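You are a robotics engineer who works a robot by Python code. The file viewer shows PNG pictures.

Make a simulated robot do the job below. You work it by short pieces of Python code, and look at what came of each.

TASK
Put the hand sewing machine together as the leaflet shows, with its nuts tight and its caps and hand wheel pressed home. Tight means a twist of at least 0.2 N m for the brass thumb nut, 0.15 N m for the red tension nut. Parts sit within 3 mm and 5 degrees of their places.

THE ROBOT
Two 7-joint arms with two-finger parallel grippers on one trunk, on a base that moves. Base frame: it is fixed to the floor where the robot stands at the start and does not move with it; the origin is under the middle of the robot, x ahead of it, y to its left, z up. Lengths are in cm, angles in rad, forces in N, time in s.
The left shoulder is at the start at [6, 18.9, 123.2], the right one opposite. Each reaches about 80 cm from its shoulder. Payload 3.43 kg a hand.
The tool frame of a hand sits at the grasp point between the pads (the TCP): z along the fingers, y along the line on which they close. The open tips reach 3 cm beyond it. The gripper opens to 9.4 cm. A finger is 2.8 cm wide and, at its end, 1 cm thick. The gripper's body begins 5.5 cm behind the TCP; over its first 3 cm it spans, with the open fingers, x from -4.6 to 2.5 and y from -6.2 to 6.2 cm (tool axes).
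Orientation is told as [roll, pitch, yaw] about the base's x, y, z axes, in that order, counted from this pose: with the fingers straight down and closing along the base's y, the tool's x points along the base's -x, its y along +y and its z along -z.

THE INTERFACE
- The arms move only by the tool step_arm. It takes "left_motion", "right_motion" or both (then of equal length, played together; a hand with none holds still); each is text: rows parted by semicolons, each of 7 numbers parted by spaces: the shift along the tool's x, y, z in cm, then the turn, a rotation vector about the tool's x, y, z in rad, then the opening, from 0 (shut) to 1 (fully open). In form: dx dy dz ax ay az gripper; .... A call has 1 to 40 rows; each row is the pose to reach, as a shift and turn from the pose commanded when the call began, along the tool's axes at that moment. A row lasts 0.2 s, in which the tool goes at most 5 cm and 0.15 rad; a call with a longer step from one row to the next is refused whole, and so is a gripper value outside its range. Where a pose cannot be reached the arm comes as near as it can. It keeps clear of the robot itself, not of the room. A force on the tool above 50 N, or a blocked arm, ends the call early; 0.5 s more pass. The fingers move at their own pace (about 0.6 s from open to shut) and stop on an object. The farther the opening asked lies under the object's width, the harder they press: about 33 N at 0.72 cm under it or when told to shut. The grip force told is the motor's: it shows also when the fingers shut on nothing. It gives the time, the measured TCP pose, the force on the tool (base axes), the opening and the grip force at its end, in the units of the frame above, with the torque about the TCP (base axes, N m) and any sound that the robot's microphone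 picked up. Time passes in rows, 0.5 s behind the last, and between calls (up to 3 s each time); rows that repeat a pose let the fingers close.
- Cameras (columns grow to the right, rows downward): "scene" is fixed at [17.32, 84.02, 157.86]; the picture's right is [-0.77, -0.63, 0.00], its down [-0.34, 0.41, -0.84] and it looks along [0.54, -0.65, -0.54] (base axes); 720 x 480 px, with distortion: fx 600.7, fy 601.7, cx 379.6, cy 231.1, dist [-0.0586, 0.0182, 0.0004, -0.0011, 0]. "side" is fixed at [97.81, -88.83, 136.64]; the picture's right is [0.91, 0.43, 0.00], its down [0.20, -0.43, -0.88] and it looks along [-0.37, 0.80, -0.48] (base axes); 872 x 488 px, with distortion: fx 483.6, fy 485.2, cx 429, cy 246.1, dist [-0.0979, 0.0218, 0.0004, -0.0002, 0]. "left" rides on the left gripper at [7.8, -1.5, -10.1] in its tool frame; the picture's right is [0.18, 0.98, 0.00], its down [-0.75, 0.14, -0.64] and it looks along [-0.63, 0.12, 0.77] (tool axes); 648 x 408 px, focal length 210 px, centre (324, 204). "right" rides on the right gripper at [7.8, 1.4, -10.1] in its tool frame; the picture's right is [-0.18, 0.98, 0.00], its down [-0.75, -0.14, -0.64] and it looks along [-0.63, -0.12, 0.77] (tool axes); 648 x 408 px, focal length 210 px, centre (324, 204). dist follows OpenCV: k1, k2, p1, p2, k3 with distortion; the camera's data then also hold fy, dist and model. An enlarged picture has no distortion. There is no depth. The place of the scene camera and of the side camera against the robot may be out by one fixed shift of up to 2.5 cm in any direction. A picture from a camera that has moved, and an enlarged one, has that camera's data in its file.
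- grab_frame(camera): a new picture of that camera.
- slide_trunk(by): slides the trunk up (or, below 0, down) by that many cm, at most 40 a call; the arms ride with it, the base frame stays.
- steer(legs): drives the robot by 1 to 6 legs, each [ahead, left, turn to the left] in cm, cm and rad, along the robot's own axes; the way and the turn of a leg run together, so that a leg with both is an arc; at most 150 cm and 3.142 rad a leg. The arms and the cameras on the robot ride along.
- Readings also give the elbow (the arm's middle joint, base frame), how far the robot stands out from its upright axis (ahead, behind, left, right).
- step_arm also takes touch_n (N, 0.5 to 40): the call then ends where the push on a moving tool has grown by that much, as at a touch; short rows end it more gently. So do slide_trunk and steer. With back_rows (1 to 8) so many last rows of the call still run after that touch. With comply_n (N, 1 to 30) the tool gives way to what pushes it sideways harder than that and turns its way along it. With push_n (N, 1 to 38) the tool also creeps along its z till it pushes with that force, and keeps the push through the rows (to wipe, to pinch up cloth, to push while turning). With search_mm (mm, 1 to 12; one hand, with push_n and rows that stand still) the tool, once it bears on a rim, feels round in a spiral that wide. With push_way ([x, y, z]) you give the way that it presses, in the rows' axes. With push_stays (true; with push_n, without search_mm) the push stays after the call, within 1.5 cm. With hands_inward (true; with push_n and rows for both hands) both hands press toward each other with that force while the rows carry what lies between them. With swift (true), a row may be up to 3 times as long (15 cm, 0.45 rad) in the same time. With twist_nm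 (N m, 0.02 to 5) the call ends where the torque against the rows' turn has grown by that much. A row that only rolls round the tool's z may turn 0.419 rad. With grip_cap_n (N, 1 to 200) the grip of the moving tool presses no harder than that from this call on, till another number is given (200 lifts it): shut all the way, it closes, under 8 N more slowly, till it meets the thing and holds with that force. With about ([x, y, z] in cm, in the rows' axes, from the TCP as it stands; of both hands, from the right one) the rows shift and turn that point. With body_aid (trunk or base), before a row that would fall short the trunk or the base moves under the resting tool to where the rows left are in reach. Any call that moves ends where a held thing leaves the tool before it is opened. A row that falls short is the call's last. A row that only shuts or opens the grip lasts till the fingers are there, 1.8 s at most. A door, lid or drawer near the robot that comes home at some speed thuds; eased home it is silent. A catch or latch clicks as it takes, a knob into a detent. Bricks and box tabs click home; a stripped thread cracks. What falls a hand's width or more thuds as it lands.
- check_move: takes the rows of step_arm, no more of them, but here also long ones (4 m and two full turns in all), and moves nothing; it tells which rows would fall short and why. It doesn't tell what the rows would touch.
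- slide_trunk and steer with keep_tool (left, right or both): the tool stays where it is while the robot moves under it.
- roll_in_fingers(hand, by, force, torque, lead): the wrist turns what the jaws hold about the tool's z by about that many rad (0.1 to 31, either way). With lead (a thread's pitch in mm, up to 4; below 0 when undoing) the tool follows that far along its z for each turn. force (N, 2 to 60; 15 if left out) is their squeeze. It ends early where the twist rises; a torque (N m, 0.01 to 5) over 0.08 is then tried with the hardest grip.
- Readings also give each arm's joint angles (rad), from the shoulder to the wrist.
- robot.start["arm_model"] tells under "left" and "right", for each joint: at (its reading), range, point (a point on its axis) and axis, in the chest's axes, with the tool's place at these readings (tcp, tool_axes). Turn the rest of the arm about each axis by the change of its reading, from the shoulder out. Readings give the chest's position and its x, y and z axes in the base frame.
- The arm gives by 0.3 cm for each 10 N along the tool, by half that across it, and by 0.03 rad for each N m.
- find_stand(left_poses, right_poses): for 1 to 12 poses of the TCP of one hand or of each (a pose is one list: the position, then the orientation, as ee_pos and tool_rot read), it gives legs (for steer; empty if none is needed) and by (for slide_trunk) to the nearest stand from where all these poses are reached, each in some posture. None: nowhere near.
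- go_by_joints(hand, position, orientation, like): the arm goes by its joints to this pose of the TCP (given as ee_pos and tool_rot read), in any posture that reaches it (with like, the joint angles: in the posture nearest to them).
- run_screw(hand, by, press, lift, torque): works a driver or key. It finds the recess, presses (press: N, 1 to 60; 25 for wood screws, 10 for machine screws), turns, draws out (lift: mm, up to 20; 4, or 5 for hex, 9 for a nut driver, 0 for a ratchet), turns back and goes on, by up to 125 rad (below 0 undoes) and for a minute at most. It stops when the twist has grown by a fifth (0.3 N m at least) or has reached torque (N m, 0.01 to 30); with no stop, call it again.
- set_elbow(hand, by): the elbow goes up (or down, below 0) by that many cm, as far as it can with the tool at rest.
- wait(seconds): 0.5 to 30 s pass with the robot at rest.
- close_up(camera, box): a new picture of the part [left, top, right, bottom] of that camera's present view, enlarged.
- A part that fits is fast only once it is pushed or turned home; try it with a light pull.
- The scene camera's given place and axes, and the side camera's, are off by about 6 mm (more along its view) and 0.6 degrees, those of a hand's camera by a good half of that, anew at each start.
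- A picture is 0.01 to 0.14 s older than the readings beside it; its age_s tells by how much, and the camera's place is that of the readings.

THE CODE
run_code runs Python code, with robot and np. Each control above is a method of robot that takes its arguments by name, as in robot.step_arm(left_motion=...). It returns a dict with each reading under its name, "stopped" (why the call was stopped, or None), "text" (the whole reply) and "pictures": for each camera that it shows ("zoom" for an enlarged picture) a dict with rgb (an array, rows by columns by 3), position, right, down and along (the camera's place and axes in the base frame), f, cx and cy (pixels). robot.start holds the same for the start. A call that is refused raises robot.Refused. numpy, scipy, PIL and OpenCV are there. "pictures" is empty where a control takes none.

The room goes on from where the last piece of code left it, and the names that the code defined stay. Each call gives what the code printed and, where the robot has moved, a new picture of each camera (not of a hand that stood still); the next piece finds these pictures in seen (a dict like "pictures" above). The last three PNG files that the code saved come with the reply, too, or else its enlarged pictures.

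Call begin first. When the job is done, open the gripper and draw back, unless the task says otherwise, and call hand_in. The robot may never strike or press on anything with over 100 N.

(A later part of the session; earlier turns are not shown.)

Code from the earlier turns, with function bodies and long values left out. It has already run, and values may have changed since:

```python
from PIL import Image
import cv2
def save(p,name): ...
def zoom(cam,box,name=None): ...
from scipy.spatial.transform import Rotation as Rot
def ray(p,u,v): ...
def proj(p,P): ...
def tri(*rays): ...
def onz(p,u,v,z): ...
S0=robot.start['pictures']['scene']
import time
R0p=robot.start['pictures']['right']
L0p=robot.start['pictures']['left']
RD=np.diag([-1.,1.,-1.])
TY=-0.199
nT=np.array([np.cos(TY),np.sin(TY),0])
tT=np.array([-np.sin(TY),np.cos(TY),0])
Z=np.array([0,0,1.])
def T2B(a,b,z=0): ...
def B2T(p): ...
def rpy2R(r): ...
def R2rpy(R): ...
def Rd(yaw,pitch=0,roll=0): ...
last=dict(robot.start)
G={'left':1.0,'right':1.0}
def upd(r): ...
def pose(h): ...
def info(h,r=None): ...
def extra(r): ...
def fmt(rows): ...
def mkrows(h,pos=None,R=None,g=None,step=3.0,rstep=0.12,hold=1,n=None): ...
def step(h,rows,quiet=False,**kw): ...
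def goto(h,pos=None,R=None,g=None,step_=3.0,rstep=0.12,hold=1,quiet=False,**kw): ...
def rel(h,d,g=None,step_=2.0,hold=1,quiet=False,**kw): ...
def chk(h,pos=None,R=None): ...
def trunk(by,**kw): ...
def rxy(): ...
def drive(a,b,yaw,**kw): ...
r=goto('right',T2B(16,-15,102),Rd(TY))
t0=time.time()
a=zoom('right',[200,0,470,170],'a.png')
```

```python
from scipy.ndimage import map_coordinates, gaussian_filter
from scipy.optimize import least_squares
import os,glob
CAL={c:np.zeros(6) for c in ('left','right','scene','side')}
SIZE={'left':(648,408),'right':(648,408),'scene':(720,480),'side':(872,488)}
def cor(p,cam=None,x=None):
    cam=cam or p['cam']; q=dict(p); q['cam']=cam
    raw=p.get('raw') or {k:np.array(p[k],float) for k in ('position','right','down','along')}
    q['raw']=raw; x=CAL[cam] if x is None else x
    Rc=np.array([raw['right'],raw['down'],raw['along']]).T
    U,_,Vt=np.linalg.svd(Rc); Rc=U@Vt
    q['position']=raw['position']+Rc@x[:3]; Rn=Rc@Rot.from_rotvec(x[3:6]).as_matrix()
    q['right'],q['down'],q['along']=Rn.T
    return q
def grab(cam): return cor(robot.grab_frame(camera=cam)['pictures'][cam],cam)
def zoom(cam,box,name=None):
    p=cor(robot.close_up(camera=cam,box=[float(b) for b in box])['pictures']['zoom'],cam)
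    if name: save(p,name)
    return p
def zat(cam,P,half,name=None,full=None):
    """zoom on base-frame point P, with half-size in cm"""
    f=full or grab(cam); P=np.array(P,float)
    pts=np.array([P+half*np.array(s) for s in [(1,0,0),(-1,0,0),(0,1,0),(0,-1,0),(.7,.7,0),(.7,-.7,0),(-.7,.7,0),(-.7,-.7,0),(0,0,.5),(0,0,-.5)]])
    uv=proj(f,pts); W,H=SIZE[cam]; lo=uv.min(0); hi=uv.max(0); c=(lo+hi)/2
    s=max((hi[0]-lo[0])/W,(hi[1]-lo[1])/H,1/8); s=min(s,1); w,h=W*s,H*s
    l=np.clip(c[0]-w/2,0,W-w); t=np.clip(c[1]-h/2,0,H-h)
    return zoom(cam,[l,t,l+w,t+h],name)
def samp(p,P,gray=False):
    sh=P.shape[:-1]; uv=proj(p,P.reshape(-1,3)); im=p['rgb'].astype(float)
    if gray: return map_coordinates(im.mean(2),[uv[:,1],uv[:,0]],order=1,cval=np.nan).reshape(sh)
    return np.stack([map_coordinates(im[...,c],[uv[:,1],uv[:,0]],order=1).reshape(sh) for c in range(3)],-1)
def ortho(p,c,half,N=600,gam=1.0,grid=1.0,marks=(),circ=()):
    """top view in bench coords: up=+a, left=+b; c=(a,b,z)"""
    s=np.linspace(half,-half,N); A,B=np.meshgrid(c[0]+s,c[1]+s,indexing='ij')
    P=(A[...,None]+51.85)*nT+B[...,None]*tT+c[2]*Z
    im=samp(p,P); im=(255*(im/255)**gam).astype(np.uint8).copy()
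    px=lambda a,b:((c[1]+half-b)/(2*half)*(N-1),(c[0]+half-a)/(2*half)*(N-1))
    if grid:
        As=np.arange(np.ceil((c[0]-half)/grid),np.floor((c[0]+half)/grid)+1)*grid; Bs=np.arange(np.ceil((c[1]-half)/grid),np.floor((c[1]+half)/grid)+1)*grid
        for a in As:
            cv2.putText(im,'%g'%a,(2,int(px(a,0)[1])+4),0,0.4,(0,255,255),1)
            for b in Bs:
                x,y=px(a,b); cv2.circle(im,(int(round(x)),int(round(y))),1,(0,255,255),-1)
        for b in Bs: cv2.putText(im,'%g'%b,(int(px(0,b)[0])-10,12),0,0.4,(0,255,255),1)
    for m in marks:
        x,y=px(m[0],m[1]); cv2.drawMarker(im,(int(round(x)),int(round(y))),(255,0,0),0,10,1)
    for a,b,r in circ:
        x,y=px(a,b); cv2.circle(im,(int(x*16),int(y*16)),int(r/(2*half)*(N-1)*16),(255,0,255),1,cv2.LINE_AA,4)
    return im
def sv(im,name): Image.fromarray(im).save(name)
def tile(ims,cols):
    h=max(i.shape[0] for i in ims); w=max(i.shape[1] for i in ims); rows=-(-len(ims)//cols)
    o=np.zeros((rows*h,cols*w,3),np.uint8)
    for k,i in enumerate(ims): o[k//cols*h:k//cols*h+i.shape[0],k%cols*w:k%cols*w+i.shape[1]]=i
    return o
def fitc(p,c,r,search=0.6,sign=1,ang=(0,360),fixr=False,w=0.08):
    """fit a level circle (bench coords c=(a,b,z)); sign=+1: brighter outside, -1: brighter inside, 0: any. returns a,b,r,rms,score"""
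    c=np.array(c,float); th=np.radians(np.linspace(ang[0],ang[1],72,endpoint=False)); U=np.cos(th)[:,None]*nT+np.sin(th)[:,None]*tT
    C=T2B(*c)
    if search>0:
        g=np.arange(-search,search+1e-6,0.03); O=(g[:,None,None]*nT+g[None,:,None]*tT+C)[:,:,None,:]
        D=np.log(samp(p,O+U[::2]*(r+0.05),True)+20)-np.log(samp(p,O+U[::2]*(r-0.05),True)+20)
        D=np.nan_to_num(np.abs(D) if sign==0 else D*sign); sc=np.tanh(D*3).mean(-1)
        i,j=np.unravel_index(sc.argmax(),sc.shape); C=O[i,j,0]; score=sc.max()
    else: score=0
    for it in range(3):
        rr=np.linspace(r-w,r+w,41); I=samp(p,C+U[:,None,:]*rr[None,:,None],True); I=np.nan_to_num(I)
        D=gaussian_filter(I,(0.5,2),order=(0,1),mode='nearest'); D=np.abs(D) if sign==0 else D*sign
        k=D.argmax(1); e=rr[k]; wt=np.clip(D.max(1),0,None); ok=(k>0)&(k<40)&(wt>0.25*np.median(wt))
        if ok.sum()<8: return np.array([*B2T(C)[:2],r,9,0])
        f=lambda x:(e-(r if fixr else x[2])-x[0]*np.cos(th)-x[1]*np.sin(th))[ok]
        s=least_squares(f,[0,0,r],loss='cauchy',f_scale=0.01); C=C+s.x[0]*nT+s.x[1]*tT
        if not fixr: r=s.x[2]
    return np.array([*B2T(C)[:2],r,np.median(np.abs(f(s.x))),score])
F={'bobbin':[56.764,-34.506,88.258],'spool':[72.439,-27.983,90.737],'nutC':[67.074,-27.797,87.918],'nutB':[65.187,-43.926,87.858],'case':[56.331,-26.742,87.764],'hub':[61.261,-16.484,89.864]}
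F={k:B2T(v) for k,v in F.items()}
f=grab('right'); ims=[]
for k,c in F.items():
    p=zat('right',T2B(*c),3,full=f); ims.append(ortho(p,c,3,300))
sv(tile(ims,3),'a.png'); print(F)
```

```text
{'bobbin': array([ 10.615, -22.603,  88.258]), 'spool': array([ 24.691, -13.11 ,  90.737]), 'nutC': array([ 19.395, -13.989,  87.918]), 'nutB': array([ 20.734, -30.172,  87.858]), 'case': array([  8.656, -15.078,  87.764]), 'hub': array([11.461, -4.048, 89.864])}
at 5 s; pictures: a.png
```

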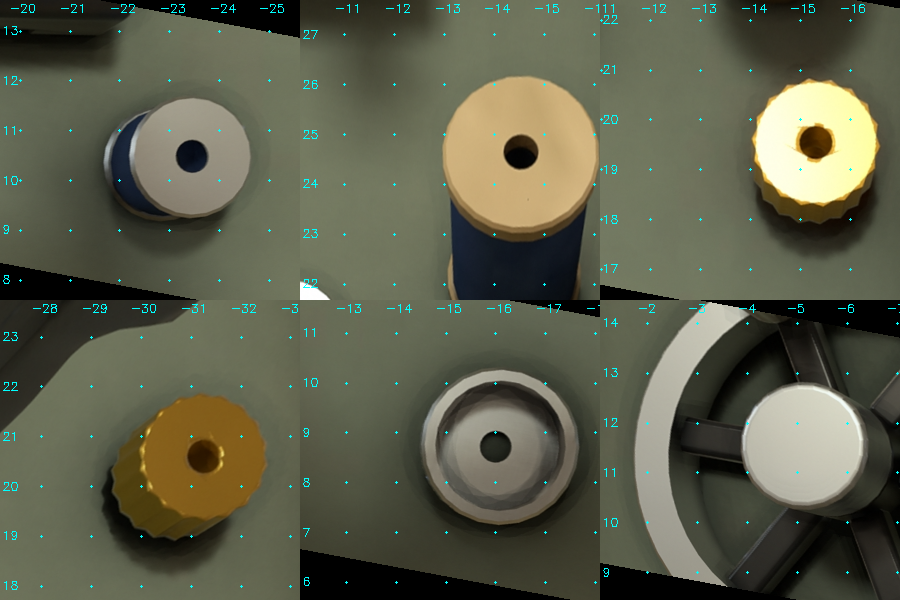

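```python
FE={'bobbin':(10.5,-23.4,88.26,0.32,1),'spool':(24.65,-14.5,90.74,0.34,1),'nutC':(19.55,-15.3,87.92,0.33,1),'case':(8.7,-16.0,86.8,0.31,1),'hub':(11.55,-5.15,89.86,1.2,-1)}
def visible(f,P,m=12):
    d=np.array(P)-f['position']
    if d@f['along']<2: return False
    u,v=proj(f,P); W,H=SIZE[f['cam']]
    if not(m<u<W-m and m<v<H-m): return False
    if f['cam']=='right': return v<125 or (285<u<385 and v<220) or (u<215 and v<165) or (u>480 and v<190)
    if f['cam']=='left': return v<125 or (275<u<375 and v<215) or (u<180 and v<190) or (u>440 and v<170)
    return True
views=[]
def collect(h,FE):
    f=grab(h); v={'cam':h,'pose':pose(h),'z':{}}
    for k,c in FE.items():
        P=T2B(*c[:3])
        if visible(f,P): v['z'][k]=zat(h,P,2.2,full=f)
    views.append(v); print(len(views),list(v['z']))
t0=time.time()
collect('right',FE)
for a,b,z,yaw,pit,rol in [(15,-15,101,0.8,0,0),(15,-13,101,1.6,0,0),(12,-14,101,2.4,0,0),(13,-16,104,0.4,0,0),(14,-18,101,-0.8,0,0),(15,-19,101,-1.6,0,0),(13,-18,101,-2.3,0,0)]:
    goto('right',T2B(a,b,z),Rd(TY+yaw,pit,rol),hold=3,quiet=True); collect('right',FE)
print(time.time()-t0)
```

```text
1 ['bobbin', 'spool', 'nutC', 'case', 'hub']
  >> right joints allow a turn about the tool's z of: [3.84, -2.094]
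2 ['bobbin', 'nutC', 'case']
  >> right joints allow a turn about the tool's z of: [4.538, -1.222]
3 ['nutC', 'case', 'hub']
  >> right joints allow a turn about the tool's z of: [5.411, -0.524]
4 ['bobbin', 'spool', 'nutC', 'case']
  >> right joints allow a turn about the tool's z of: [3.491, -2.443]
5 ['bobbin', 'spool', 'nutC', 'case']
  >> right joints allow a turn about the tool's z of: [2.269, -3.491]
6 ['nutC', 'case']
  >> right joints allow a turn about the tool's z of: [1.571, -4.363]
7 ['bobbin', 'spool', 'nutC', 'case']
  >> right joints allow a turn about the tool's z of: [0.873, -5.061]
8 ['bobbin', 'nutC', 'case', 'hub']
27.959556341171265
at 23 s; pictures: scene, right, side, 079_zoom.png, 080_zoom.png, 081_zoom.png
```

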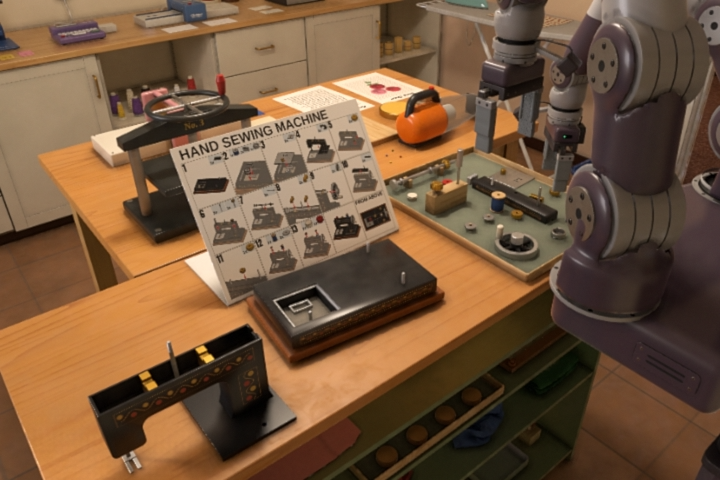

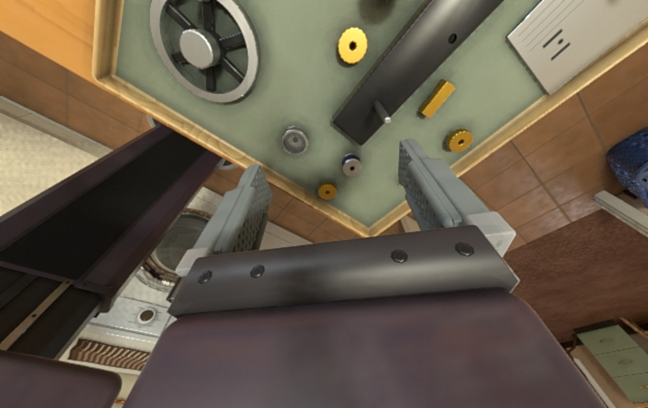

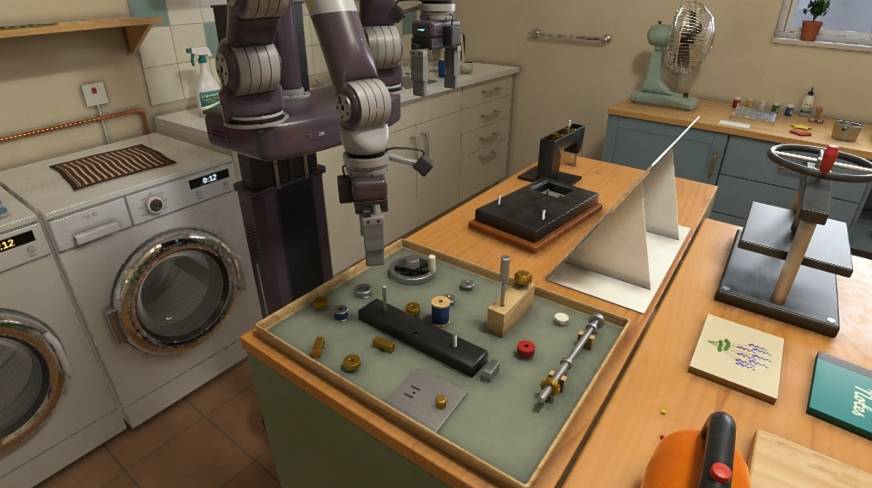

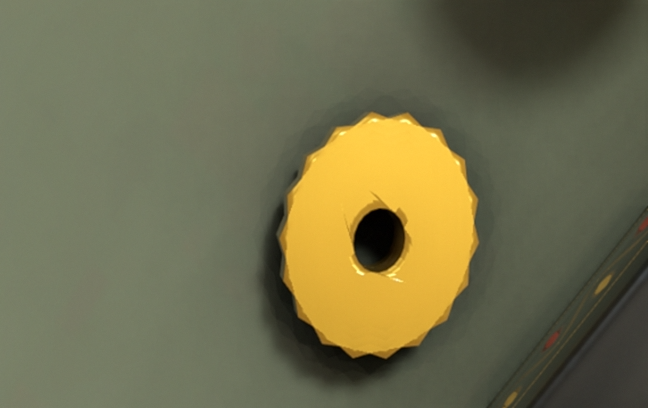

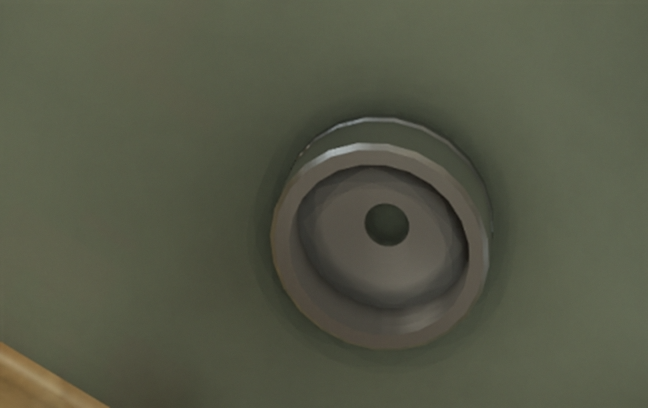

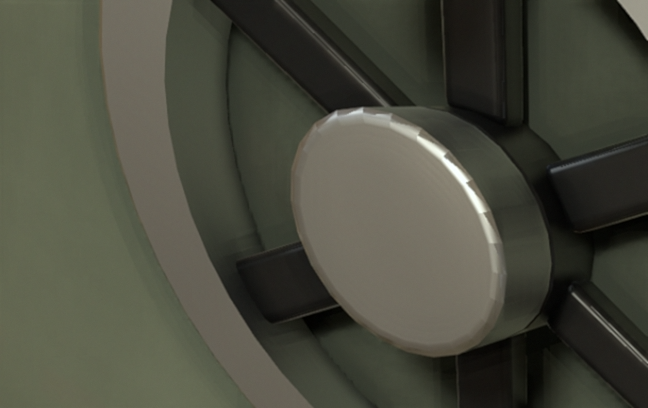

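```python
def extra(r):
    std=('time_s','left_','right_','trunk travel','robot x','stands out','chest ','at ','right joints allow','left joints allow')
    ls=[l for l in r['text'].split('\n') if not l.startswith(std)]
    if ls: print('  >>',' | '.join(ls))
def Rt(yaw,pit=0,rol=0):
    "bench-frame yaw, then tilt about bench axes (pit about +b, rol about +a)"
    return Rot.from_rotvec(tT*pit+nT*rol).as_matrix()@Rd(TY+yaw)
for a,b,z,yaw,pit,rol in [(15,-16,103,-1.0,0,0),(10,-16,101,0,-0.5,0),(8,-16,104,0,-0.75,0),(13,-13,102,0,-0.2,0.45),(13,-20,102,0,-0.2,-0.45),(14,-17,100,0,0.0,0),(12,-17,108,0,0,0)]:
    goto('right',T2B(a,b,z),Rt(yaw,pit,rol),hold=3,quiet=True); collect('right',FE)
def detect(views,FE,search=0.9):
    obs=[]
    for i,v in enumerate(views):
        for k,p in v['z'].items():
            p=cor(p); c=FE[k]; r=fitc(p,c[:3],c[3],search,c[4])
            uv=proj(p,T2B(r[0],r[1],c[2]))
            if r[3]<0.02 and r[4]>0.35 and abs(r[2]-c[3])<0.06: obs.append((i,k,uv,r))
            else: print('rej',i,k,r)
    return obs
def ba(views,obs,FE,cams,prior=True):
    ks=list(FE); 
    def unpack(x): return {c:x[6*i:6*i+6] for i,c in enumerate(cams)},{k:x[6*len(cams)+3*j:6*len(cams)+3*j+3] for j,k in enumerate(ks)}
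    def res(x):
        C,Pn=unpack(x); out=[]
        for i,k,uv,_ in obs:
            p=views[i]['z'][k]; q=cor(p,None,C.get(p['cam'],CAL[p['cam']])); P=T2B(*Pn[k]); dist=(P-q['position'])@q['along']
            out+=list((proj(q,P)-uv)/q['f']*dist)
        for c in cams: out+=list(C[c][:3]*0.03/(0.4 if c in('left','right') else 2))+list(C[c][3:]*0.03/0.012)
        for k in ks: out+=list((Pn[k]-np.array(FE[k][:3]))*0.002)
        return np.array(out)
    x0=np.concatenate([CAL[c] for c in cams]+[FE[k][:3] for k in ks])
    s=least_squares(res,x0,loss='soft_l1',f_scale=0.08); C,Pn=unpack(s.x)
    rr=res(s.x)[:2*len(obs)].reshape(-1,2); print('rms',np.sqrt((rr**2).mean()))
    return C,Pn,rr
obs=detect(views,FE)
C,Pn,rr=ba(views,obs,FE,['right']); print(C,Pn)
for i in range(len(views)): print(i,[(o[1],np.round(r,2).tolist()) for o,r in zip(obs,rr) if o[0]==i])
sv(np.zeros((8,8,3),np.uint8),'a.png')
```

```text
9 ['nutC', 'case']
10 ['bobbin', 'spool', 'nutC', 'case', 'hub']
11 ['bobbin', 'spool', 'nutC', 'hub']
12 ['bobbin', 'spool', 'case', 'hub']
  >> right hand out of reach, approached as far as the arm can: row 5 (row 5: joint 5 at its end (1 is at the shoulder); short by 0.8 cm and 0.105 rad)
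13 ['bobbin', 'spool', 'nutC', 'case', 'hub']
  >> right hand out of reach, approached as far as the arm can: row 1 (row 1: joint 5 at its end (1 is at the shoulder); short by 1.1 cm and 0.105 rad)
14 ['bobbin', 'spool', 'nutC', 'case', 'hub']
  >> right hand out of reach, approached as far as the arm can: row 1 (row 1: joint 5 at its end (1 is at the shoulder); short by 1.9 cm and 0.07 rad)
15 ['bobbin', 'spool', 'nutC', 'case', 'hub']
rms 0.06833075674750085
{'right': array([-0.411, -0.098, -0.164, -0.008,  0.002, -0.007])} {'bobbin': array([ 10.421, -24.032,  87.937]), 'spool': array([ 24.808, -14.893,  90.499]), 'nutC': array([ 19.566, -15.712,  87.675]), 'case': array([  8.595, -16.554,  86.559]), 'hub': array([11.431, -5.362, 89.569])}
0 [('bobbin', [0.01, -0.13]), ('spool', [0.01, -0.08]), ('nutC', [0.02, -0.11]), ('case', [0.01, -0.14]), ('hub', [0.07, -0.07])]
1 [('bobbin', [-0.16, -0.04]), ('nutC', [-0.17, -0.05]), ('case', [-0.15, -0.04])]
2 [('nutC', [0.05, 0.03]), ('case', [0.07, 0.03]), ('hub', [0.0, -0.01])]
3 [('bobbin', [-0.0, -0.0]), ('spool', [-0.07, 0.01]), ('nutC', [-0.03, 0.0]), ('case', [-0.0, -0.01])]
4 [('bobbin', [0.03, 0.17]), ('spool', [-0.0, 0.17]), ('nutC', [0.01, 0.16]), ('case', [0.03, 0.17])]
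5 [('nutC', [0.11, 0.07]), ('case', [0.1, 0.04])]
6 [('bobbin', [-0.02, 0.07]), ('spool', [-0.0, 0.15]), ('nutC', [-0.03, 0.14]), ('case', [-0.01, 0.11])]
7 [('bobbin', [-0.01, -0.01]), ('nutC', [0.0, 0.0]), ('case', [-0.0, -0.0]), ('hub', [-0.0, -0.03])]
8 [('nutC', [0.03, -0.06]), ('case', [0.03, -0.11])]
9 [('bobbin', [-0.01, -0.03]), ('spool', [0.02, -0.01]), ('nutC', [0.01, -0.02]), ('case', [-0.01, -0.01]), ('hub', [0.03, -0.01])]
10 [('bobbin', [-0.07, 0.03]), ('spool', [-0.05, 0.01]), ('nutC', [-0.06, 0.01]), ('hub', [-0.07, 0.03])]
11 [('bobbin', [0.04, -0.02]), ('spool', [0.01, -0.06]), ('case', [-0.02, -0.01]), ('hub', [-0.02, -0.03])]
12 [('bobbin', [0.11, 0.09]), ('spool', [0.04, 0.08]), ('nutC', [0.06, 0.08]), ('case', [0.08, 0.13]), ('hub', [0.02, 0.16])]
13 [('bobbin', [0.01, -0.0]), ('spool', [0.01, -0.01]), ('nutC', [0.0, -0.02]), ('case', [-0.01, -0.0]), ('hub', [-0.01, 0.01])]
14 [('bobbin', [-0.0, -0.08]), ('spool', [-0.03, -0.11]), ('nutC', [-0.03, -0.11]), ('case', [-0.04, -0.07]), ('hub', [-0.06, -0.05])]
at 34 s; pictures: scene, right, side, a.png
```

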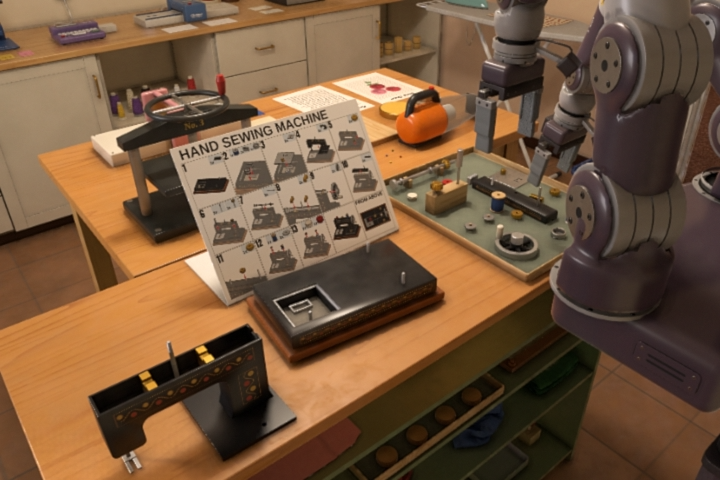

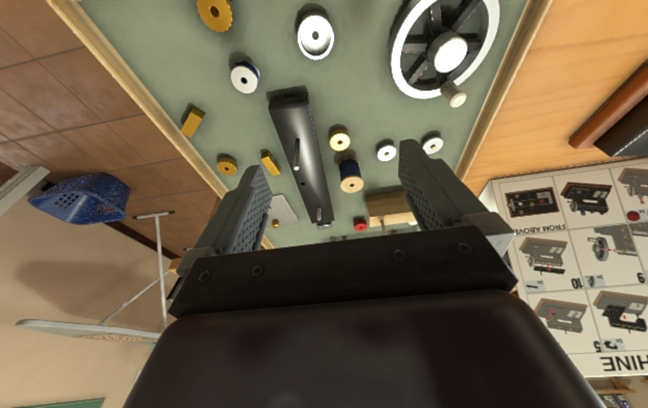

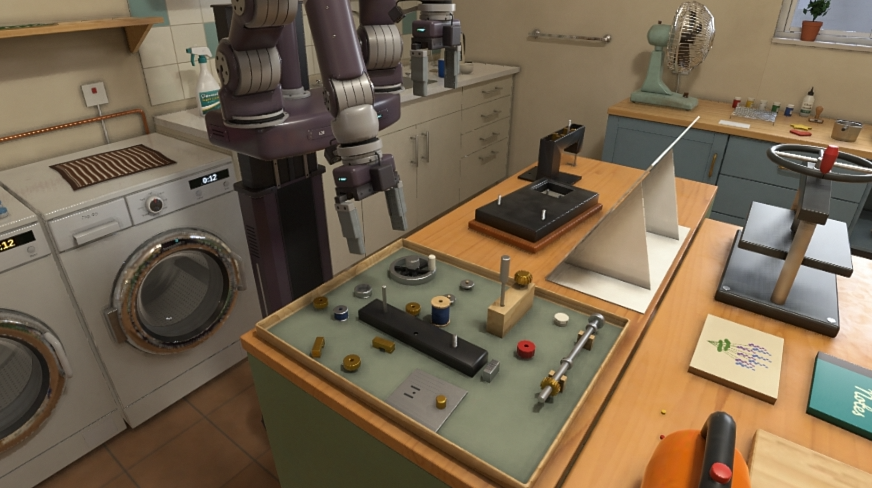

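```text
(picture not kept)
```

```python
CAL['right']=C['right']
print(last['right_joint angles']); info('right')
r=goto('right',T2B(4,-16,116),None); print(last['right_joint angles'])
JN={'right':[0.272,-0.086,0.185,2.147,0.0,0.895,-0.272],'left':[-0.48,0.126,0.061,2.002,0.0,0.953,0.48]}
def byj(h,pos,R,like=None):
    r=upd(robot.go_by_joints(hand=h,position=[float(x) for x in pos],orientation=[float(x) for x in R2rpy(R)],**({'like':like} if like else {}))); info(h); extra(r); print(last[h+'_joint angles']); return r
byj('right',T2B(4,-16,116),Rt(0),JN['right'])
```

```text
[0.168, 0.702, -0.103, 2.238, -2.808, -0.106, 2.648]
right pos [60.17, -29.2, 101.88] rpy [-0.001, -0.208, -0.203] F [-0.3, -0.3, 0.0] M [0.0, 0.0, -0.03] w 9.37 gf 0.0 stop: None
right pos [59.2, -28.91, 103.83] rpy [0.003, -0.206, -0.2] F [0.2, 0.3, 0.2] M [-0.02, -0.05, -0.01] w 9.37 gf 0.2 stop: None
  >> right hand out of reach, approached as far as the arm can: row 1 (row 1: joint 5 at its end (1 is at the shoulder); short by 0.7 cm and 0.0 rad)
[0.175, 0.641, -0.117, 2.283, -2.859, -0.14, 2.69]
right pos [51.47, -26.8, 116.13] rpy [0.002, 0.001, -0.199] F [-0.3, -0.7, -1.2] M [0.02, 0.07, 0.0] w 9.37 gf 0.1 stop: None
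[0.175, 0.297, -0.305, 2.407, 0.003, 0.744, -0.178]
at 39 s; pictures: scene, right, side
```

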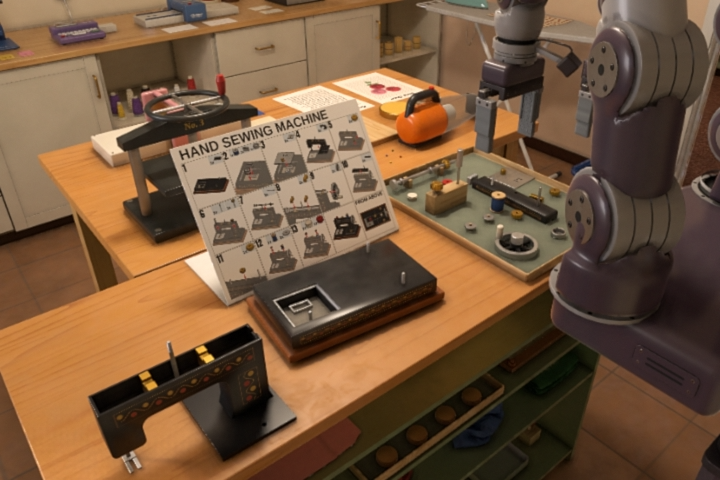

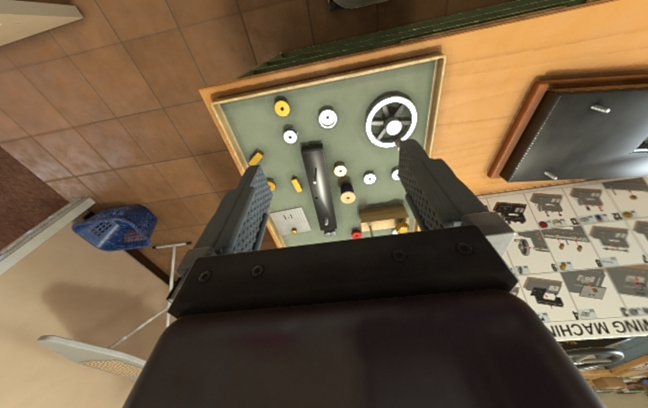

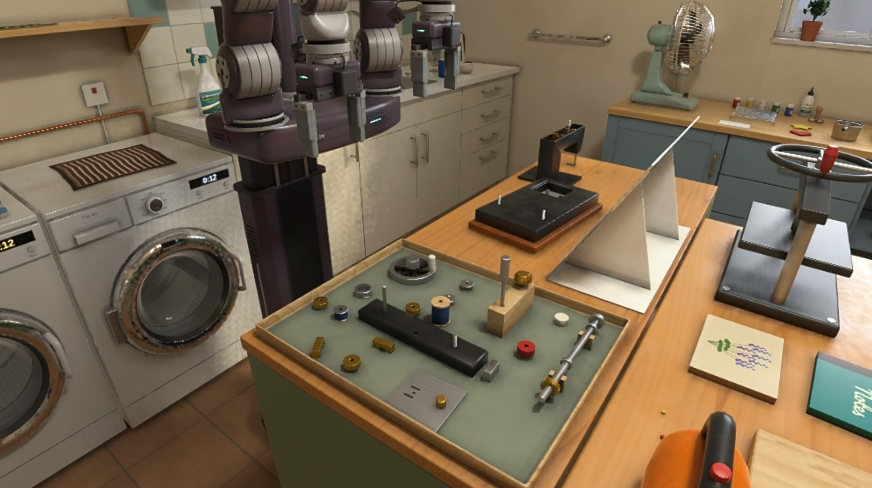

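```python
for k in FE: FE[k]=tuple(Pn[k])+FE[k][3:]
goto('right',T2B(2,-28,118),Rt(0),quiet=True)
nv=len(views)
for a,b,z,yaw in [(9,-2,106,0),(12,-4,103,-0.5),(13,-5,102,-1.0),(13,-6,102,-1.5),(12,-6,102,-2.0),(10,-7,104,-1.2),(11,-6,102,-0.2)]:
    goto('left',T2B(a,b,z),Rt(yaw),hold=3,quiet=True); collect('left',FE)
print(last['left_joint angles'])
goto('left',T2B(3,14,118),Rt(0))
obs=detect(views,FE)
C,Pn,rr=ba(views,obs,FE,['right','left']); print(C,Pn)
for i in range(nv,len(views)): print(i,[(o[1],np.round(r,2).tolist()) for o,r in zip(obs,rr) if o[0]==i])
sv(np.zeros((8,8,3),np.uint8),'a.png')
```

```text
16 ['bobbin', 'case', 'hub']
17 ['bobbin', 'case', 'hub']
18 ['nutC', 'hub']
19 ['nutC', 'case', 'hub']
20 ['case', 'hub']
21 ['nutC', 'case', 'hub']
22 ['bobbin', 'case', 'hub']
[-0.745, 0.831, 0.18, 1.363, -0.003, 0.768, 0.545]
left pos [56.57, 2.81, 117.8] rpy [-0.002, 0.002, -0.201] F [0.3, -0.5, -0.4] M [0.0, -0.01, -0.01] w 9.42 gf 0.2 stop: None
rms 0.07280125576827845
{'right': array([-0.416, -0.102, -0.077, -0.008,  0.003, -0.008]), 'left': array([-0.054, -0.149, -0.114, -0.012, -0.001, -0.005])} {'bobbin': array([ 10.457, -23.997,  87.982]), 'spool': array([ 24.742, -14.875,  90.54 ]), 'nutC': array([ 19.529, -15.702,  87.726]), 'case': array([  8.626, -16.556,  86.62 ]), 'hub': array([11.4  , -5.454, 89.658])}
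15 [('bobbin', [0.1, -0.03]), ('case', [0.06, -0.03]), ('hub', [0.07, -0.02])]
16 [('bobbin', [-0.09, -0.01]), ('case', [-0.13, 0.0]), ('hub', [-0.1, 0.02])]
17 [('nutC', [0.06, -0.01]), ('hub', [0.08, -0.04])]
18 [('nutC', [0.01, -0.01]), ('case', [-0.04, -0.05]), ('hub', [0.01, -0.09])]
19 [('case', [0.08, -0.08]), ('hub', [0.04, -0.05])]
20 [('nutC', [-0.03, 0.06]), ('case', [-0.07, 0.02]), ('hub', [-0.03, 0.02])]
21 [('bobbin', [-0.01, 0.22]), ('case', [-0.04, 0.22]), ('hub', [0.0, 0.23])]
at 57 s; pictures: scene, right, left, side, a.png
```

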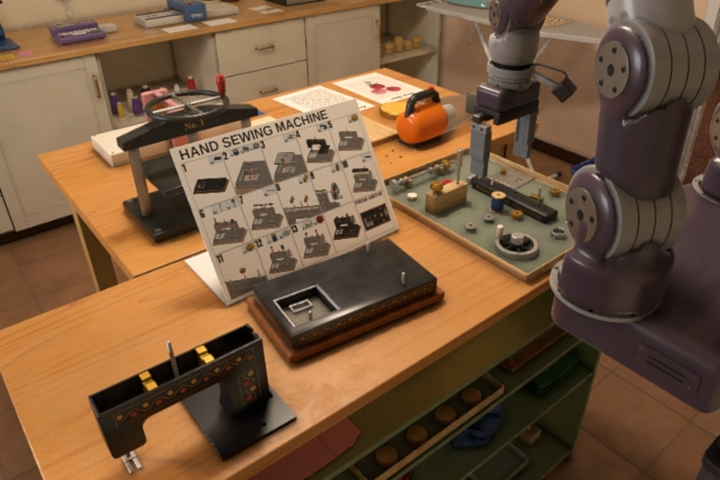

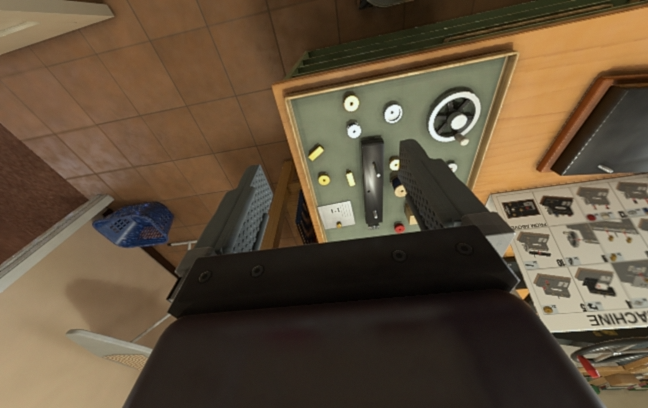

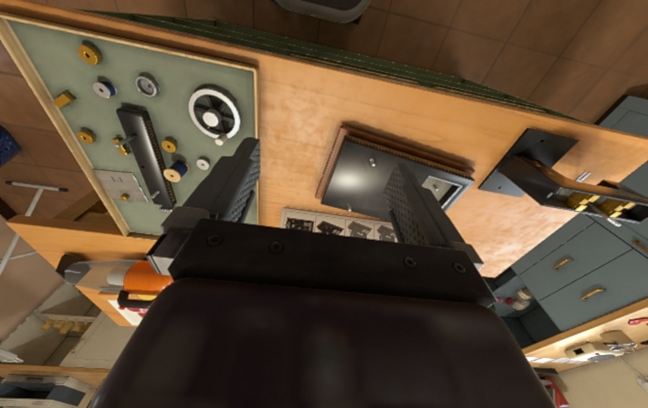

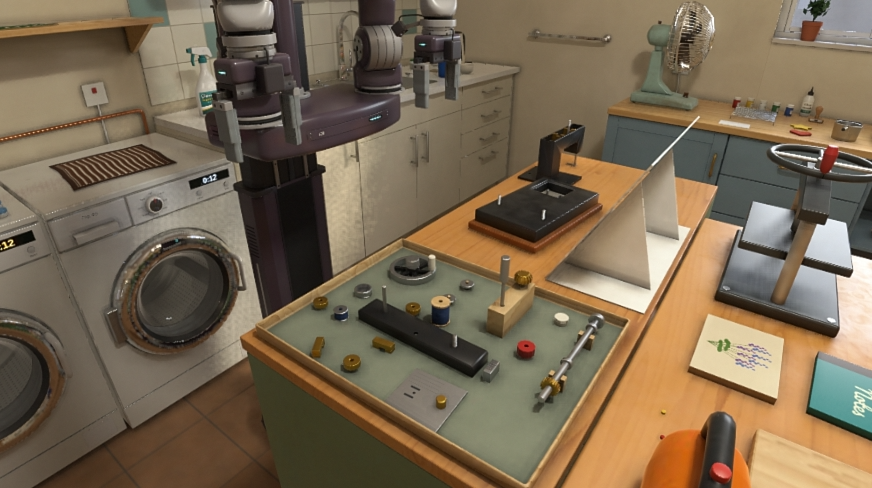

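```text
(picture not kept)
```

```python
CAL.update(C)
for k in FE: FE[k]=tuple(Pn[k])+FE[k][3:]
AM=robot.start['arm_model']
def FK(h,r=None):
    r=r or last; m=AM[h]; q=np.array(r[h+'_joint angles'])-np.array(m['at']); R=np.eye(3); t=np.zeros(3)
    for i in range(7):
        ax=np.array(m['axis'][i]); ax/=np.linalg.norm(ax); pt=np.array(m['point'][i]); Ri=Rot.from_rotvec(ax*q[i]).as_matrix()
        t=t+R@(pt-Ri@pt); R=R@Ri
    Cx=np.array(r['chest axes']).T
    return np.array(r['chest position'])+Cx@(R@np.array(m['tcp'])+t), Cx@R@np.array(m['tool_axes']).T
goto('right',T2B(15,-17,100),Rt(0),hold=3,quiet=True)
nv=len(views); log=[]; cmd=np.zeros(3)
for d in [(0,0,0),(0.5,0,0),(-0.5,0,0),(0,0.5,0),(0,-0.5,0),(0,0,0.5),(0,0,-0.5),(0.1,0,0),(0.1,0,0),(0,0.1,0),(0,0.1,0),(0,0,0)]:
    step('right',[list(d)+[0,0,0,1]]*3,quiet=True); cmd=cmd+d; collect('right',FE); log.append((cmd.copy(),B2T(pose('right')[0]),B2T(FK('right')[0]),np.array(last['right_tool_rot']),np.array(last['chest position'])))
def ba2(views,obs,FE,cams,sp=0.07,sr=0.0015,so=0.012):
    ks=list(FE); vi=sorted({o[0] for o in obs}); n0=6*len(cams); n1=n0+3*len(ks); iv={v:i for i,v in enumerate(vi)}
    R_=[]
    for i,k,uv,_ in obs:
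        p=views[i]['z'][k]; q=cor(p,None,np.zeros(6)); o,d=ray(q,*uv); Rc=np.array([q['right'],q['down'],q['along']]).T
        R_.append((p['cam'],o,Rc,Rc.T@d,ks.index(k),iv[i],views[i]['pose'][0] if 'pose' in views[i] else None))
    def res(x):
        out=[]; C={c:x[6*i:6*i+6] for i,c in enumerate(cams)}; Pn=x[n0:n1].reshape(-1,3); V=x[n1:].reshape(-1,6)
        CR={c:Rot.from_rotvec((C[c] if c in C else CAL[c])[3:]).as_matrix() for c in CAL}
        for cam,o,Rc,dc,ki,v,tcp in R_:
            c=C[cam] if cam in C else CAL[cam]; o2=o+Rc@c[:3]; Rn=Rc@CR[cam]; P=T2B(*Pn[ki])
            if tcp is not None: P=P-V[v,:3]-np.cross(V[v,3:],P-tcp)
            e=Rn.T@(P-o2); out+=list((e[:2]-dc[:2]/dc[2]*e[2])*dc[2]/(so if tcp is not None else 2.5*so))
        for c in cams: out+=list(C[c][:3]/(0.4 if c in('left','right') else 2))+list(C[c][3:]/0.012)
        out+=list(((Pn-np.array([FE[k][:3] for k in ks]))/3).ravel())+list((V[:,:3]/sp).ravel())+list((V[:,3:]/sr).ravel())
        return np.array(out)
    x0=np.concatenate([CAL[c] for c in cams]+[FE[k][:3] for k in ks]+[np.zeros(6*len(vi))])
    s=least_squares(res,x0,loss='soft_l1',f_scale=2.0,x_scale='jac',max_nfev=15); x=s.x
    rr=s.fun[:2*len(obs)].reshape(-1,2)*so; print('rms',np.sqrt((rr**2).mean()))
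    return {c:x[6*i:6*i+6] for i,c in enumerate(cams)},dict(zip(ks,x[n0:n1].reshape(-1,3))),rr,dict(zip(vi,x[n1:].reshape(-1,6)))
t0=time.time(); obs=detect(views,FE,0.45); C,Pn,rr,V=ba2(views,obs,FE,['right','left']); print(C,Pn,time.time()-t0)
for j,(c,p,fk,rp,ch) in enumerate(log):
    v=V[nv+j]; dv=np.array([v[:3]@nT,v[:3]@tT,v[2]]); cb=np.array([-c[0],c[1],-c[2]])
    print('read',p-cb,'fk',fk-cb,'cam',p+dv-cb,'rot',rp*1000,(rp+v[3:])*1000)
sv(np.zeros((8,8,3),np.uint8),'a.png')
```

```text
23 ['bobbin', 'spool', 'nutC', 'case', 'hub']
24 ['bobbin', 'spool', 'nutC', 'case', 'hub']
25 ['bobbin', 'spool', 'nutC', 'case', 'hub']
26 ['bobbin', 'spool', 'nutC', 'case', 'hub']
27 ['bobbin', 'spool', 'nutC', 'case', 'hub']
28 ['bobbin', 'spool', 'nutC', 'case', 'hub']
29 ['bobbin', 'spool', 'nutC', 'case', 'hub']
30 ['bobbin', 'spool', 'nutC', 'case', 'hub']
31 ['bobbin', 'spool', 'nutC', 'case', 'hub']
32 ['bobbin', 'spool', 'nutC', 'case', 'hub']
33 ['bobbin', 'spool', 'nutC', 'case', 'hub']
34 ['bobbin', 'spool', 'nutC', 'case', 'hub']
rms 0.0048690316466304786
{'right': array([-0.418, -0.094, -0.055, -0.007,  0.003, -0.007]), 'left': array([-0.069, -0.138, -0.186, -0.012,  0.   , -0.004])} {'bobbin': array([ 10.443, -23.996,  88.011]), 'spool': array([ 24.719, -14.882,  90.538]), 'nutC': array([ 19.534, -15.706,  87.72 ]), 'case': array([  8.625, -16.559,  86.608]), 'hub': array([11.388, -5.45 , 89.635])} 34.5958948135376
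read [ 14.917 -16.843  99.83 ] fk [ 14.919 -16.892  99.736] cam [ 14.932 -16.79   99.774] rot [  -2.    0. -199.] [  -1.363   -0.04  -199.5  ]
read [ 15.153 -16.897  99.98 ] fk [ 14.97  -16.87   99.787] cam [ 15.147 -16.973 100.024] rot [  -2.    0. -199.] [  -2.075    0.076 -200.551]
read [ 14.917 -16.894  99.92 ] fk [ 14.976 -16.79   99.96 ] cam [ 14.912 -16.913  99.997] rot [  -2.    0. -199.] [  -1.913    0.145 -199.415]
read [ 15.14 -16.88  99.97] fk [ 15.099 -16.852  99.931] cam [ 15.118 -16.775  99.985] rot [  -2.    0. -199.] [  -1.38     0.432 -199.04 ]
read [ 15.039 -16.839  99.83 ] fk [ 15.099 -16.813  99.923] cam [ 15.089 -16.817  99.823] rot [  -2.    0. -199.] [  -1.987    0.092 -197.779]
read [ 15.21  -16.927  99.91 ] fk [ 15.138 -16.822  99.924] cam [ 15.282 -16.918  99.889] rot [  -2.    0. -199.] [  -2.162    0.059 -198.36 ]
read [ 15.12  -16.935 100.06 ] fk [ 15.171 -16.829  99.997] cam [ 15.125 -16.818 100.071] rot [  -2.    0. -199.] [  -1.188   -0.095 -200.243]
read [ 15.063 -16.865  99.92 ] fk [ 15.035 -16.794  99.9  ] cam [ 15.029 -16.902  99.915] rot [  -2.    0. -199.] [  -1.995    0.296 -200.325]
read [ 15.061 -16.916  99.94 ] fk [ 15.121 -16.872  99.905] cam [ 15.098 -16.82   99.864] rot [  -2.    0. -199.] [  -1.242    0.125 -199.391]
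read [ 14.949 -16.865  99.95 ] fk [ 14.876 -16.856  99.883] cam [ 15.084 -16.805  99.961] rot [  -2.    0. -199.] [  -1.703   -0.276 -199.025]
read [ 15.001 -16.924  99.88 ] fk [ 14.975 -16.89   99.965] cam [ 15.032 -17.024  99.87 ] rot [  -2.    0. -199.] [  -2.355    0.354 -200.042]
read [ 15.001 -16.924  99.88 ] fk [ 14.975 -16.89   99.965] cam [ 15.031 -17.024  99.872] rot [  -2.    0. -199.] [  -2.347    0.245 -199.945]
at 68 s; pictures: scene, right, side, a.png
```

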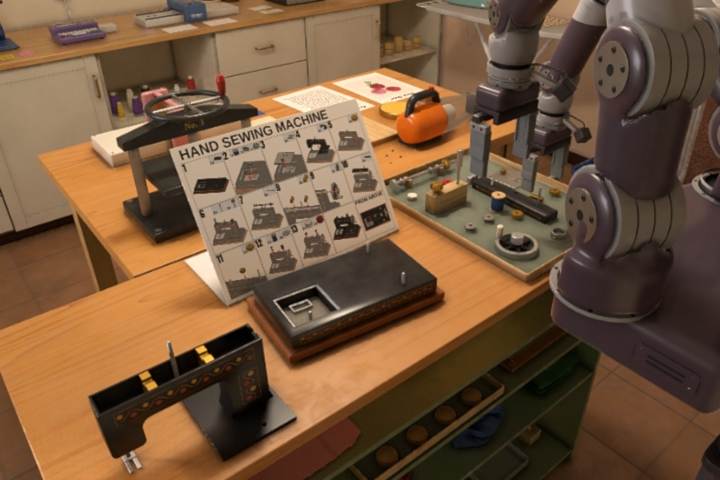

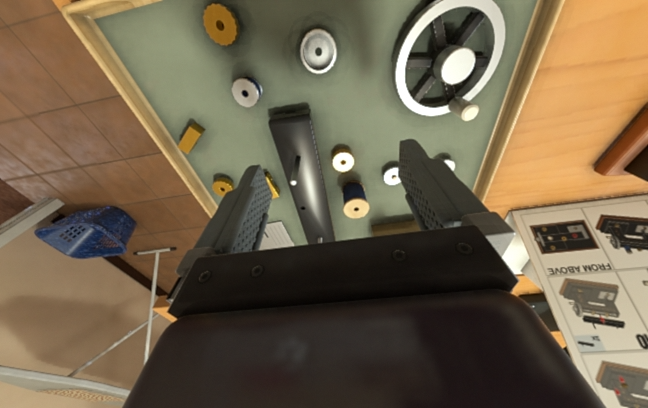

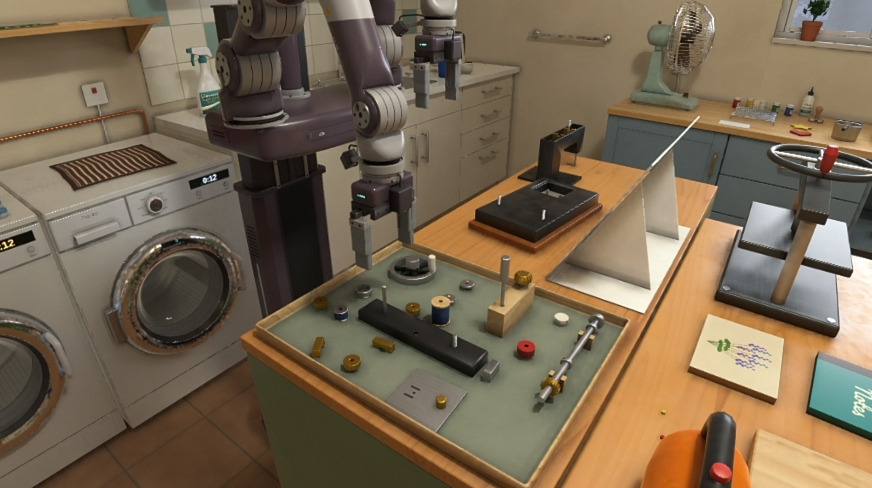

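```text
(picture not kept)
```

```python
CAL.update(C)
for k in FE: FE[k]=tuple(Pn[k])+FE[k][3:]
for j,(c,p,fk,rp,ch) in enumerate(log):
    v=V[nv+j]; vw=views[nv+j]; q=cor(vw['z']['case']); tp,R=vw['pose']; cb=np.array([-c[0],c[1],-c[2]])
    cp=q['position']+v[:3]+np.cross(v[3:],q['position']-tp)
    print('off',R.T@(q['position']-tp),'true cam-cmd',B2T(cp)-cb,'read cam-cmd',B2T(q['position'])-cb,'chest',ch)
```

```text
off [  7.843   0.951 -10.105] true cam-cmd [  7.09  -15.821 109.879] read cam-cmd [  7.074 -15.872 109.933] chest [ 22.62   3.4  123.31]
off [ 8.008  1.112 -9.905] true cam-cmd [  7.142 -15.828 109.927] read cam-cmd [  7.145 -15.765 109.882] chest [ 22.62   3.4  123.31]
off [ 7.745  1.073 -9.985] true cam-cmd [  7.168 -15.818 109.981] read cam-cmd [  7.172 -15.801 109.902] chest [ 22.64   3.43 123.45]
off [ 7.914  0.897 -9.924] true cam-cmd [  7.209 -15.863 109.912] read cam-cmd [  7.226 -15.964 109.892] chest [ 22.64   3.42 123.45]
off [  7.907   1.01  -10.044] true cam-cmd [  7.182 -15.796 109.866] read cam-cmd [  7.132 -15.809 109.872] chest [ 22.64   3.42 123.45]
off [  8.009   1.061 -10.034] true cam-cmd [  7.273 -15.84  109.921] read cam-cmd [  7.201 -15.846 109.942] chest [ 22.64   3.42 123.45]
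off [ 7.807  0.928 -9.934] true cam-cmd [  7.319 -15.869 110.004] read cam-cmd [  7.312 -15.987 109.992] chest [ 22.64   3.42 123.45]
off [  7.815   1.069 -10.004] true cam-cmd [  7.218 -15.803 109.919] read cam-cmd [  7.247 -15.776 109.922] chest [ 22.64   3.42 123.45]
off [  7.902   0.939 -10.024] true cam-cmd [  7.2   -15.864 109.889] read cam-cmd [  7.159 -15.956 109.962] chest [ 22.64   3.42 123.45]
off [ 7.955  0.949 -9.984] true cam-cmd [  7.126 -15.839 109.942] read cam-cmd [  6.993 -15.896 109.932] chest [ 22.64   3.42 123.45]
off [  7.927   1.118 -10.074] true cam-cmd [  7.109 -15.874 109.943] read cam-cmd [  7.074 -15.786 109.952] chest [ 22.64   3.42 123.45]
off [  7.927   1.118 -10.074] true cam-cmd [  7.106 -15.875 109.945] read cam-cmd [  7.074 -15.786 109.952] chest [ 22.64   3.42 123.45]
at 68 s; pictures: none, as the robot has not moved
```

```python
OFF={}
for h in ('left','right'):
    o=[v['pose'][1].T@(cor(list(v['z'].values())[0])['position']-v['pose'][0]) for v in views if v['cam']==h]; OFF[h]=np.mean(o,0); print(h,OFF[h],np.std(o,0))
def fused(h,f=None):
    "returns camera picture with fused position and the fused TCP pose"
    f=f or grab(h); p,R=pose(h); pc=f['position']-R@OFF[h]; pf=(p+pc)/2
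    return pf,R,pf+R@OFF[h]
goto('right',T2B(15.5,-13,93),Rt(0),g=0.0,hold=4)
r=goto('right',T2B(15.5,-13,88.5),step_=0.25,touch_n=2.0,hold=0)
print(B2T(pose('right')[0]),B2T(fused('right')[0]))
r=upd(robot.wait(seconds=1)); info('right')
a=zat('side',T2B(15.5,-13,90),7,'a.png'); b=zoom('right',[240,110,420,230],'b.png')
```

```text
left [  7.965  -1.634 -10.183] [0.103 0.078 0.101]
right [  7.903   1.046 -10.014] [0.084 0.083 0.08 ]
right pos [63.54, -26.13, 92.97] rpy [0.001, 0.003, -0.201] F [0.6, 0.4, 0.4] M [0.03, -0.01, 0.0] w 0.0 gf 25.5 stop: None
right pos [63.45, -25.98, 89.38] rpy [0.001, 0.003, -0.201] F [0.3, 0.9, 1.5] M [0.01, -0.04, -0.02] w 0.0 gf 25.5 stop: stopped in row 16 (right hand): the force on the tool changed by as much as was asked; the commanded pose now lies on the row's line, as far along as the tool got
  >> stopped in row 16 (right hand): the force on the tool changed by as much as was asked; the commanded pose now lies on the row's line, as far along as the tool got
[ 15.484 -12.924  89.38 ] [ 15.48  -12.901  89.307]
right pos [63.45, -25.98, 89.38] rpy [0.001, 0.005, -0.201] F [-0.3, 0.0, 2.3] M [-0.02, 0.02, -0.01] w 0.0 gf 26.1 stop: None
at 74 s; pictures: scene, right, side, a.png, b.png
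```

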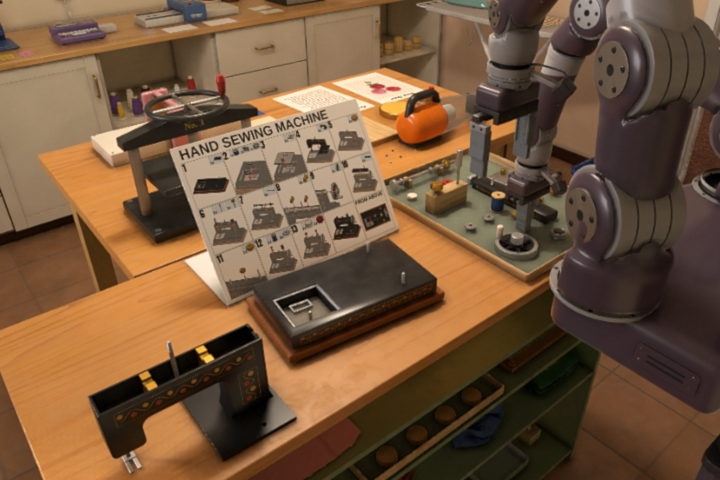

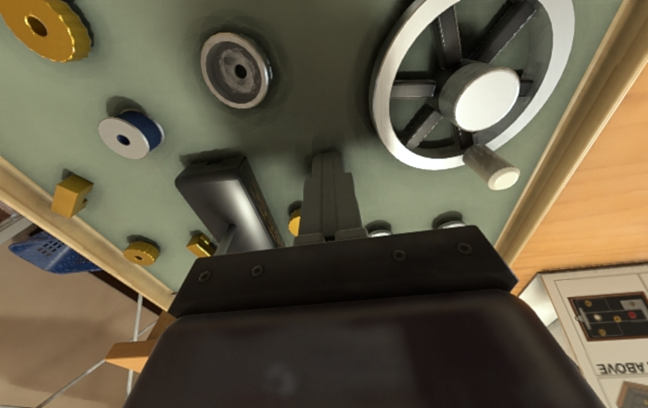

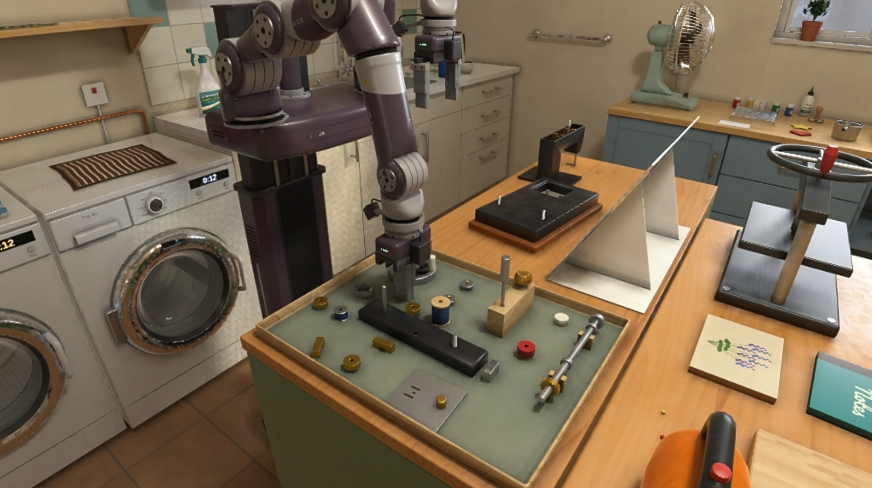

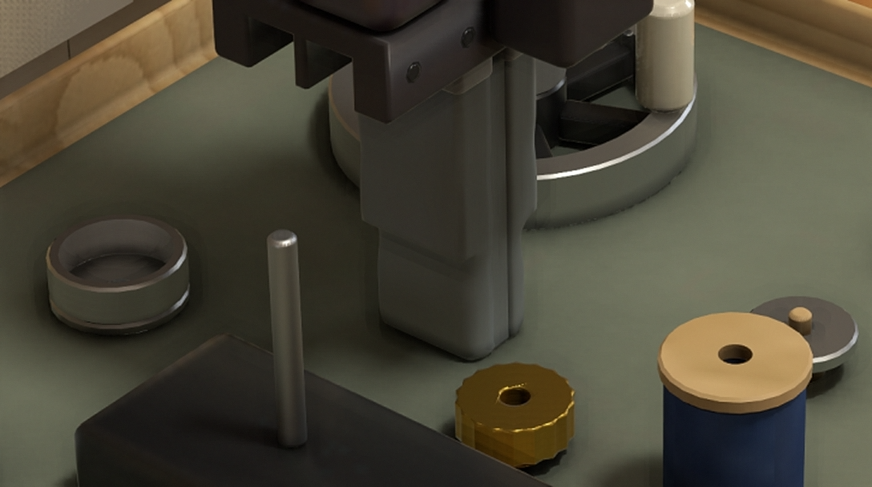

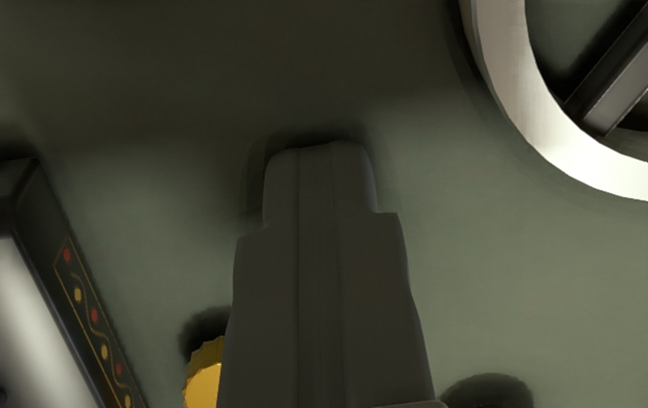

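```python
ZF=86.35
goto('right',T2B(15.5,-13,100),hold=0,quiet=True)
goto('right',T2B(8,-18,108),g=0.6,quiet=True)
goto('left',T2B(14,40,112),Rt(0),quiet=True,hold=0)
goto('left',T2B(24,42.5,100),Rt(0),hold=3)
f=grab('left'); W1=zat('left',T2B(18,42.5,90),6.5,'b.png',f); sv(ortho(W1,(18,42.5,91),6,720,0.6),'a.png')
```

```text
left pos [82.8, 26.64, 100.08] rpy [0.003, -0.007, -0.201] F [-0.5, -0.4, 0.3] M [0.03, 0.01, 0.0] w 9.42 gf 0.0 stop: None
at 82 s; pictures: scene, right, left, side, b.png, a.png
```

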